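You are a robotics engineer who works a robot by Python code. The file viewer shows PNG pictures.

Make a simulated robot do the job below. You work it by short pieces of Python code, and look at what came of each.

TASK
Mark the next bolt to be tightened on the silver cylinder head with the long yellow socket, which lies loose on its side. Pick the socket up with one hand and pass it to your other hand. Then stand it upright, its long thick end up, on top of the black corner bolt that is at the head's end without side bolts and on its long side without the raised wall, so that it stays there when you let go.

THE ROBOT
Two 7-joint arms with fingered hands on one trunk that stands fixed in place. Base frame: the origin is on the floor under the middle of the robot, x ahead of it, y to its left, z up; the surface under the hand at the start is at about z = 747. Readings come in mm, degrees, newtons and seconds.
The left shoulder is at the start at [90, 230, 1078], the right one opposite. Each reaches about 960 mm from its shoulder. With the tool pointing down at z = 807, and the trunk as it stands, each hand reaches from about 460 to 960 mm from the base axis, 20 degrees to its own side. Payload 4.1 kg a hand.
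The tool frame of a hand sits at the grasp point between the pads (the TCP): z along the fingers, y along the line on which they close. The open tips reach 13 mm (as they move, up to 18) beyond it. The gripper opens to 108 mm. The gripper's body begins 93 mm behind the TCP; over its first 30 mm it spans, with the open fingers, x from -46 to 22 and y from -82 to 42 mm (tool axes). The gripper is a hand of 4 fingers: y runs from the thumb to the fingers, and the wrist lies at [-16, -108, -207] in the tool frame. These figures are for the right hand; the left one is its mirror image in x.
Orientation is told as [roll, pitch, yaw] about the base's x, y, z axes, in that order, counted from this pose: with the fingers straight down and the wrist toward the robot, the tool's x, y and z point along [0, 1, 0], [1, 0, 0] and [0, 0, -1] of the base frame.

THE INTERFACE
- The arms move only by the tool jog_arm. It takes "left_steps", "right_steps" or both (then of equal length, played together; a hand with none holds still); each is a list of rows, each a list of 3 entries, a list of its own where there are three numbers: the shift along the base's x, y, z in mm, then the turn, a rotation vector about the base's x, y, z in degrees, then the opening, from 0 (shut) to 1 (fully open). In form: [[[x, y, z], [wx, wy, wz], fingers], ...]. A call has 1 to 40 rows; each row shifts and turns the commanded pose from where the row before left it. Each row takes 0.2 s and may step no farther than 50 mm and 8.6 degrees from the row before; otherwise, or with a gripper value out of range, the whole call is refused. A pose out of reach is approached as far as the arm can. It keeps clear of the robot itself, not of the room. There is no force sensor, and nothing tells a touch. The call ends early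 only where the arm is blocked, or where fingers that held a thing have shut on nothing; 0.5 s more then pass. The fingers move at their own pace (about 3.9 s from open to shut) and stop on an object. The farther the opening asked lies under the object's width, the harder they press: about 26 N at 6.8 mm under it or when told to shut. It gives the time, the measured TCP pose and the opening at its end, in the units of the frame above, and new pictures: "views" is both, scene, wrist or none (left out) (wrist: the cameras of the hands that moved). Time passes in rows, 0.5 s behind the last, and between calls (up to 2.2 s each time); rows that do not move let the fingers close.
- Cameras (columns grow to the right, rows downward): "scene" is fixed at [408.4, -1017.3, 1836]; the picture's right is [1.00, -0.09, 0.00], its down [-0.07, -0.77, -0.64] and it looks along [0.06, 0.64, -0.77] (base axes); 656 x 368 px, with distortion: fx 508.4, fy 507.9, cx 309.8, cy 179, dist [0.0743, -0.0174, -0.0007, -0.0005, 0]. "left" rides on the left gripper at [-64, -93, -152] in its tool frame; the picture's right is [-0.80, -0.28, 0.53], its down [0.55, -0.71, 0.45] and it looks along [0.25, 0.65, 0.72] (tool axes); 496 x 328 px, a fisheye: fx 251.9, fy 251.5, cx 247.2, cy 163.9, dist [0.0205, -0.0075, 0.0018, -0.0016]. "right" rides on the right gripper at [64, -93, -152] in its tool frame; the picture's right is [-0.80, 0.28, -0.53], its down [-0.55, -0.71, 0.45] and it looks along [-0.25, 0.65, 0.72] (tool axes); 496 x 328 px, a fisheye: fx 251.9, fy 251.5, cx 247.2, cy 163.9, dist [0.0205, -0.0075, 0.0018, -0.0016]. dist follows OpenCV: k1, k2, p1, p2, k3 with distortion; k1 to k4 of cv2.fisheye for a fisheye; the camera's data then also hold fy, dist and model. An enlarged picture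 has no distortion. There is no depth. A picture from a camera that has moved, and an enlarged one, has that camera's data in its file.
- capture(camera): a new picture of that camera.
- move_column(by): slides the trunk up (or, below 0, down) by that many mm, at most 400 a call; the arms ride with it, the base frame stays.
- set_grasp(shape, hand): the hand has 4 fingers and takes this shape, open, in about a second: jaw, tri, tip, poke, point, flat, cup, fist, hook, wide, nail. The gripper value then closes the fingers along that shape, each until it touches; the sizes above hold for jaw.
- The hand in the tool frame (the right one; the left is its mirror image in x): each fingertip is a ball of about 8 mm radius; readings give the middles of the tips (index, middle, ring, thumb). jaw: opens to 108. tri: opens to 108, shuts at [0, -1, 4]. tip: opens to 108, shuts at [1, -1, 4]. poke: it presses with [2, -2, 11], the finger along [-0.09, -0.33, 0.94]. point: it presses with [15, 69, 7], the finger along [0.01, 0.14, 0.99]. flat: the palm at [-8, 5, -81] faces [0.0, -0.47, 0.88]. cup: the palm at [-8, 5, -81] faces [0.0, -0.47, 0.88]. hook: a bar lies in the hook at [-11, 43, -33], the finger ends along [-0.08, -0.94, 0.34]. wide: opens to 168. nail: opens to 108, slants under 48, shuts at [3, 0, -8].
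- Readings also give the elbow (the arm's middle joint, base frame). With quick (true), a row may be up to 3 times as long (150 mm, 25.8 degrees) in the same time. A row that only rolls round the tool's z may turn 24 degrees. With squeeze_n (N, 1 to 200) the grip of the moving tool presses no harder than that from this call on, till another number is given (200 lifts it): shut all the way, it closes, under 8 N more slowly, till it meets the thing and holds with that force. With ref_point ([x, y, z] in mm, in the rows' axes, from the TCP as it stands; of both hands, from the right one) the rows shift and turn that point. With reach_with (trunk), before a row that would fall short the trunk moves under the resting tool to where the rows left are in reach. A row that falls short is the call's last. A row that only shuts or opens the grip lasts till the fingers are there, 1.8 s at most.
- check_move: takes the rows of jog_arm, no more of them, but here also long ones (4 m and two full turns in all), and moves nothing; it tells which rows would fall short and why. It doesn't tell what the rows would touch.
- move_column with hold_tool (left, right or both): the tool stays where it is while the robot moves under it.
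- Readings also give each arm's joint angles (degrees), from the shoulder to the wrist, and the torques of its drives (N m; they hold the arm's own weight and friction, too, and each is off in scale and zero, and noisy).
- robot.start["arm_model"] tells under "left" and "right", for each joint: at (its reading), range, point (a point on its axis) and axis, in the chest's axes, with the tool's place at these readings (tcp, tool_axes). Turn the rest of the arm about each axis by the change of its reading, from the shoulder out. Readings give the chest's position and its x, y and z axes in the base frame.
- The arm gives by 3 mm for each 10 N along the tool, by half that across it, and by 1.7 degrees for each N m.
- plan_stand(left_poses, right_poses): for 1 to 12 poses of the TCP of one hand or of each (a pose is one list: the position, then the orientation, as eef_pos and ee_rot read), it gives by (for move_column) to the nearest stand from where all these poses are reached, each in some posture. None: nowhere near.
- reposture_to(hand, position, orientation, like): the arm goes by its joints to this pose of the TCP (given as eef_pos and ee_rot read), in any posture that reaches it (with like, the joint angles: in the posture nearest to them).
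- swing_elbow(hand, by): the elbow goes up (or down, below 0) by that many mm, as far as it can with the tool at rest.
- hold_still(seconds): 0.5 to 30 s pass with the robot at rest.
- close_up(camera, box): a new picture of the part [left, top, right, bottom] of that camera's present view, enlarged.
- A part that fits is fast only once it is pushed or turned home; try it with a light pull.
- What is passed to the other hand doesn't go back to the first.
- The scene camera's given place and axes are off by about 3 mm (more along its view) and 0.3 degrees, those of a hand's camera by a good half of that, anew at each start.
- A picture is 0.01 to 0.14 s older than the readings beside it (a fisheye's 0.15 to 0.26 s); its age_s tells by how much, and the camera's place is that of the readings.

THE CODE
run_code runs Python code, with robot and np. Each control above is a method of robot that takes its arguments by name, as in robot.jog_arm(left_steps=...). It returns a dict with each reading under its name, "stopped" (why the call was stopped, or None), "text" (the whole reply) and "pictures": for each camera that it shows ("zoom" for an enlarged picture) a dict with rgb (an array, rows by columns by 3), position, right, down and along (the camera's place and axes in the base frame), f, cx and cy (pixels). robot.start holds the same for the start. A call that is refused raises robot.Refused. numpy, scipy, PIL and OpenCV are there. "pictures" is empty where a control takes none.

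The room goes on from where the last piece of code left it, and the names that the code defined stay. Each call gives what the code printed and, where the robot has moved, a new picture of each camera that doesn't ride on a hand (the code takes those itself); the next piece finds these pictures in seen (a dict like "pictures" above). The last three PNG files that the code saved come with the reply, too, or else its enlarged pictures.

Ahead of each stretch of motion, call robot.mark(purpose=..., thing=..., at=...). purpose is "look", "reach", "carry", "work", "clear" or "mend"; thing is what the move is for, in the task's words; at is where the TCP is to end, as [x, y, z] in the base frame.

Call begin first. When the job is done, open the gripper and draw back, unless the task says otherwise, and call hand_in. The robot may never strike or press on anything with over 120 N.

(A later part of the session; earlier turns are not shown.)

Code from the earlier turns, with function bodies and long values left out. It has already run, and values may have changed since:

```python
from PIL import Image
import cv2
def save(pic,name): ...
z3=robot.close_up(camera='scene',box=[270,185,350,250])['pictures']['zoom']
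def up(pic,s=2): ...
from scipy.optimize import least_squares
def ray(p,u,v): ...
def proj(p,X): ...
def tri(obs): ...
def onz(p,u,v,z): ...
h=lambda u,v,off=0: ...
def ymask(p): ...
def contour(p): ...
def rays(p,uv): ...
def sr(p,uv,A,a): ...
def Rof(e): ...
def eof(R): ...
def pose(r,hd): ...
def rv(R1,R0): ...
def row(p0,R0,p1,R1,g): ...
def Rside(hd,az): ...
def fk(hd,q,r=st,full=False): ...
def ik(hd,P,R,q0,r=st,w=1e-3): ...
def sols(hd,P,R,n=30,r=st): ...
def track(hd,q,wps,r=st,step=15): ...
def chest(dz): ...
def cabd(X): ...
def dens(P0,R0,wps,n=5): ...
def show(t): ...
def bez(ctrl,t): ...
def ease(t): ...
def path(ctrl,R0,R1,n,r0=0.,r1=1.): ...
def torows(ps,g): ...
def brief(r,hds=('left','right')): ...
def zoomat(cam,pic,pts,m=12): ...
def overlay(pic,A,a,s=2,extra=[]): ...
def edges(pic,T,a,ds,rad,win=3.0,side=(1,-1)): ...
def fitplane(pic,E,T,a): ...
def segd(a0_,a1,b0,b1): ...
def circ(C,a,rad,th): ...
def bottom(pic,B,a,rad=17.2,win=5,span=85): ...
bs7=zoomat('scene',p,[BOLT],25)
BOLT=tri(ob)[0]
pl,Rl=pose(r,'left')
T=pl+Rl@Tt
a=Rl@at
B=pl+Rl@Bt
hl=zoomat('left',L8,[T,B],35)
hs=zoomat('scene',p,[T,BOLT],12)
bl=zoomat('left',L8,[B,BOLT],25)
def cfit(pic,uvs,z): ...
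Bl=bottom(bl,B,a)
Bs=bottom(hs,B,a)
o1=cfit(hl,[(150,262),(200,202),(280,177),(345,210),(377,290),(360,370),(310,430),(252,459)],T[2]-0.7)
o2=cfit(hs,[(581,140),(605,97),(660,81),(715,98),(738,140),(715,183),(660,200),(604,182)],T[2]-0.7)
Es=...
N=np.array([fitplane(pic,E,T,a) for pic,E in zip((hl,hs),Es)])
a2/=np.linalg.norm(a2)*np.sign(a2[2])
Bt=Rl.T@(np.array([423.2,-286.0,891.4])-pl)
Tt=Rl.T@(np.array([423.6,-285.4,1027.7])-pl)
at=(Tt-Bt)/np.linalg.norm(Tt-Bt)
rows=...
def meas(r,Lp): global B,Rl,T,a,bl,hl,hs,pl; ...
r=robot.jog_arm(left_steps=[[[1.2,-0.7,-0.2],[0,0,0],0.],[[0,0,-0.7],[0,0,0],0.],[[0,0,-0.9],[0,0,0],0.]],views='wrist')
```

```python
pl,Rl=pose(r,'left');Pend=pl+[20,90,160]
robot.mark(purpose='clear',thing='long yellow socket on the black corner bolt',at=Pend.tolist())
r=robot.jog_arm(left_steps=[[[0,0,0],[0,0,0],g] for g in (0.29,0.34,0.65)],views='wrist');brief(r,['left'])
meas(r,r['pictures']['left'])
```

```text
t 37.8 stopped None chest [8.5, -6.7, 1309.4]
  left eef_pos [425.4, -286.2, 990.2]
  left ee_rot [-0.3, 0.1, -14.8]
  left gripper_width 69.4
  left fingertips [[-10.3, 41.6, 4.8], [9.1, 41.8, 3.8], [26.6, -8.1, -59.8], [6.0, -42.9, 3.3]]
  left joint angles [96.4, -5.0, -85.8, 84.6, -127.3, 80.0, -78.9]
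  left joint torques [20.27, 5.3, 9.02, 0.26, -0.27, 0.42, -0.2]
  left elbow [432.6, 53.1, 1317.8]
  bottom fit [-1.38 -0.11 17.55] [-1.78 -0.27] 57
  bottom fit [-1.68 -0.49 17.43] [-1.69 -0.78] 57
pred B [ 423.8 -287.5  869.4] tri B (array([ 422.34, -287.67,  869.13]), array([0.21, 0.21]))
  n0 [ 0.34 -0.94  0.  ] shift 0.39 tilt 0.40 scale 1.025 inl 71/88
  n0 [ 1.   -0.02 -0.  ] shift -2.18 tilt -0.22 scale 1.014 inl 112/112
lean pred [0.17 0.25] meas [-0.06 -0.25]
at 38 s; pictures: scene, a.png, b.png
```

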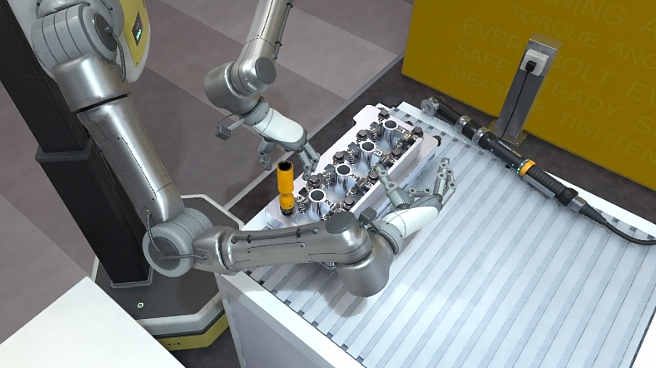

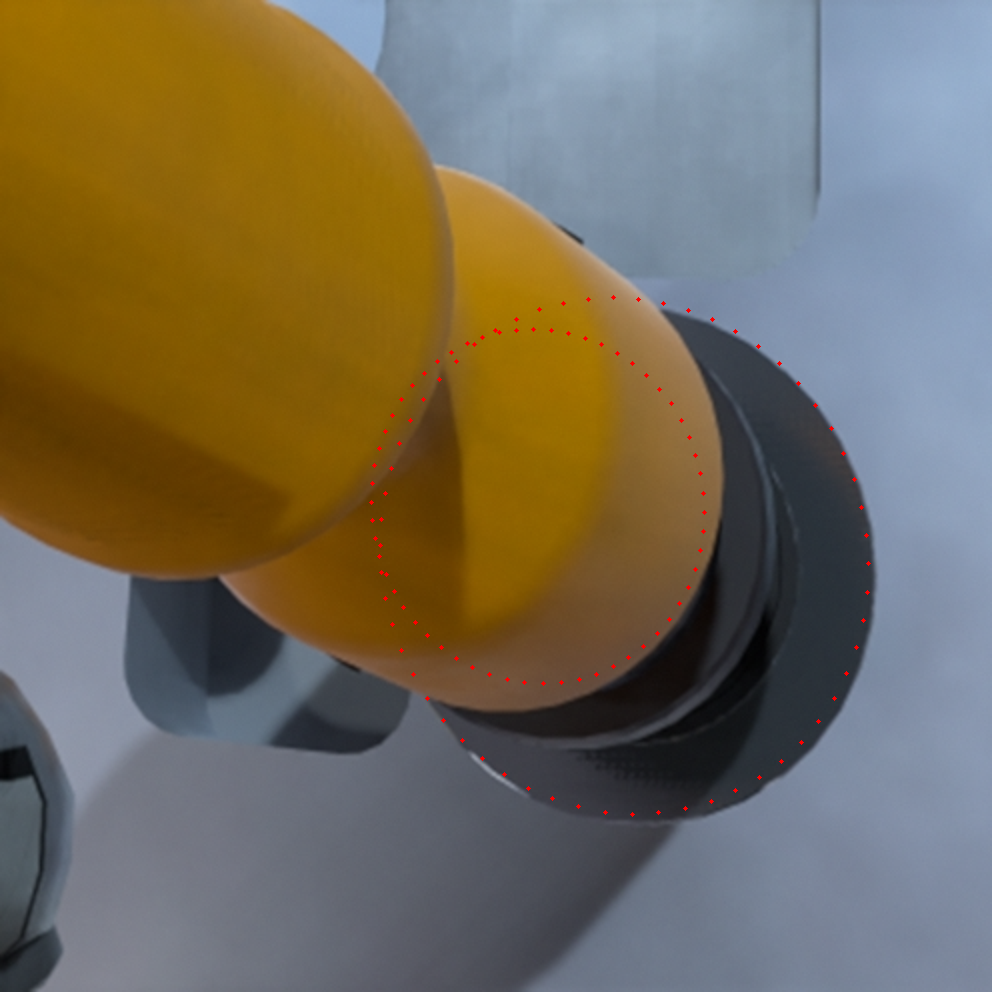

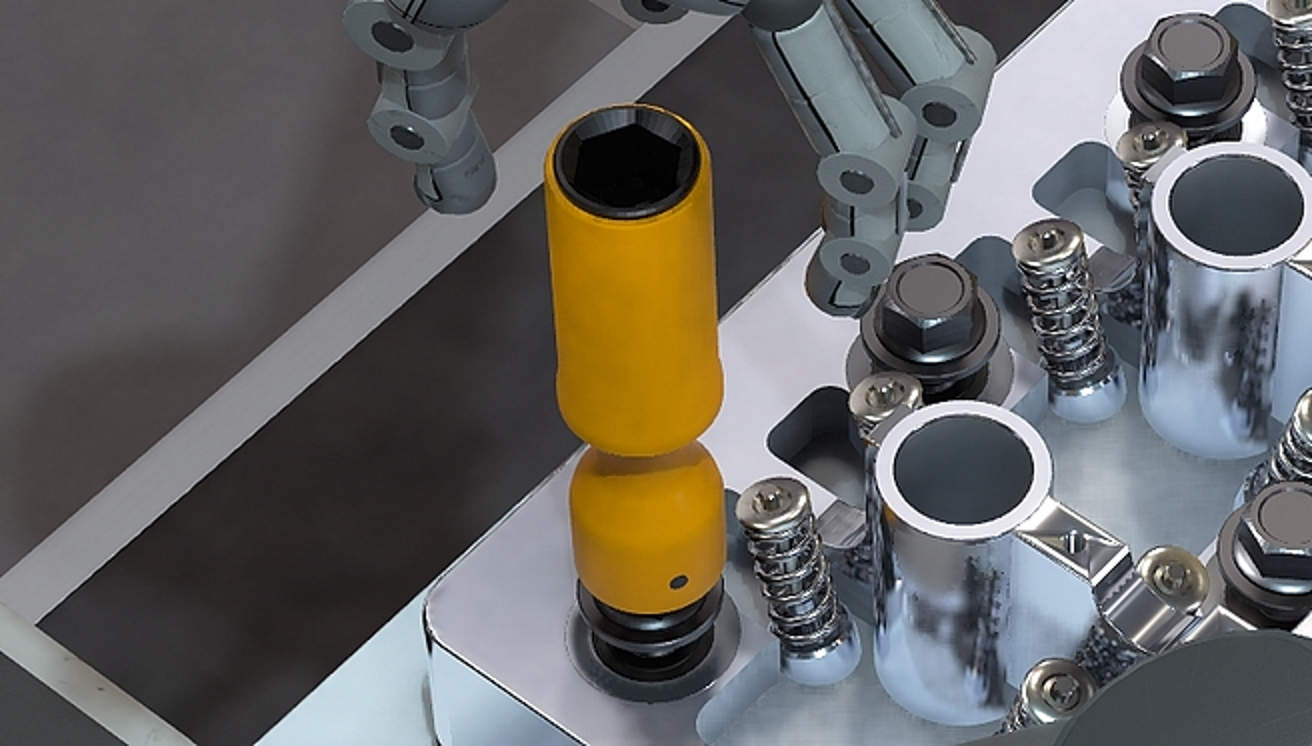

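```python
pl,Rl=pose(r,'left')
rows=torows(path([pl,pl+[0,0,70],pl+[0,0,130],Pend],Rl,Rl,10),1.0)
c=robot.check_move(left_steps=rows)['text'];print(c)
if c.startswith('every row'):
    r=robot.jog_arm(left_steps=rows,views='wrist');brief(r)
    hs2=robot.close_up(camera='scene',box=[250,150,325,222])['pictures']['zoom'];save(hs2,'a.png')
    print(bottom(hs2,B,a),bottom(hs,B,a))
    Image.fromarray(up(r['pictures']['left'])).save('b.png')
```

```text
max step 25.0 0.0
every row is in reach
left fingertips at the last pose, as now bent (base frame): [[483.0, -217.0, 1146.0], [488.0, -199.0, 1147.0], [445.0, -168.0, 1211.0], [405.0, -181.0, 1148.0]]
t 40.3 stopped None chest [7.9, -6.2, 1308.0]
  left eef_pos [446.3, -197.3, 1150.5]
  left ee_rot [-0.1, 0.0, -15.1]
  left gripper_width 104.9
  left fingertips [[-10.6, 62.0, 4.4], [10.9, 61.1, 4.6], [26.6, -8.1, -59.8], [7.0, -61.0, 2.3]]
  left joint angles [104.1, 15.0, -73.6, 102.1, -115.2, 88.1, -84.9]
  left joint torques [22.2, 5.69, 8.6, -0.74, -0.28, 0.24, -0.2]
  left elbow [458.7, 158.2, 1416.8]
  right eef_pos [658.1, -405.0, 1110.1]
  right ee_rot [90.0, 0.3, -5.1]
  right gripper_width 105.6
  right fingertips [[9.9, 59.7, 3.3], [-8.6, 60.9, 5.1], [-26.7, -7.6, -59.4], [-6.2, -61.2, 0.9]]
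  right joint angles [17.3, 37.3, 22.1, 86.7, 107.4, -67.1, 28.5]
  right joint torques [15.56, 15.94, 5.15, 7.17, 0.64, 0.54, -0.05]
  right elbow [210.6, -473.4, 1033.7]
  bottom fit [-1.68 -0.5  17.41] [-1.68 -0.77] 57
  bottom fit [-1.68 -0.49 17.43] [-1.69 -0.78] 57
[ 422.12 -288.    869.4 ] [ 422.12 -287.99  869.4 ]
at 40 s; pictures: scene, a.png, b.png
```

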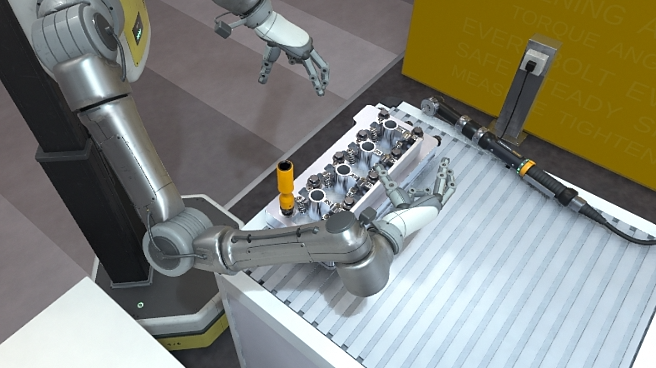

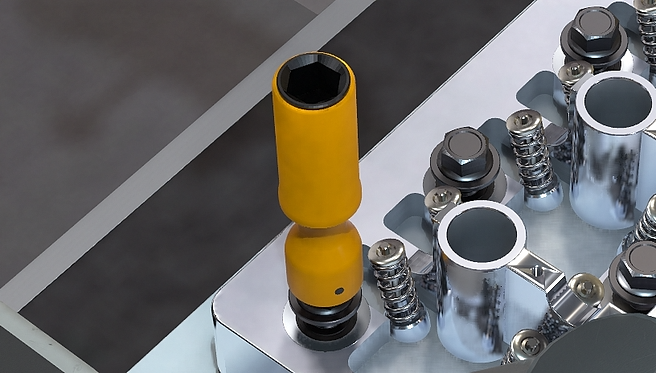

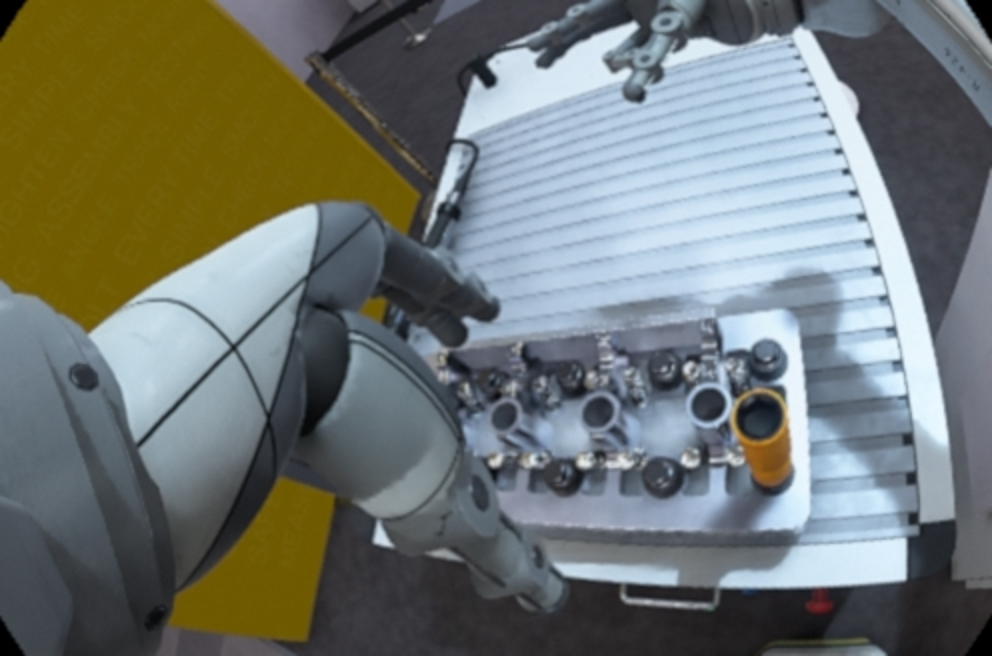

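Request:
hand_in()

```text
Handed in.
```

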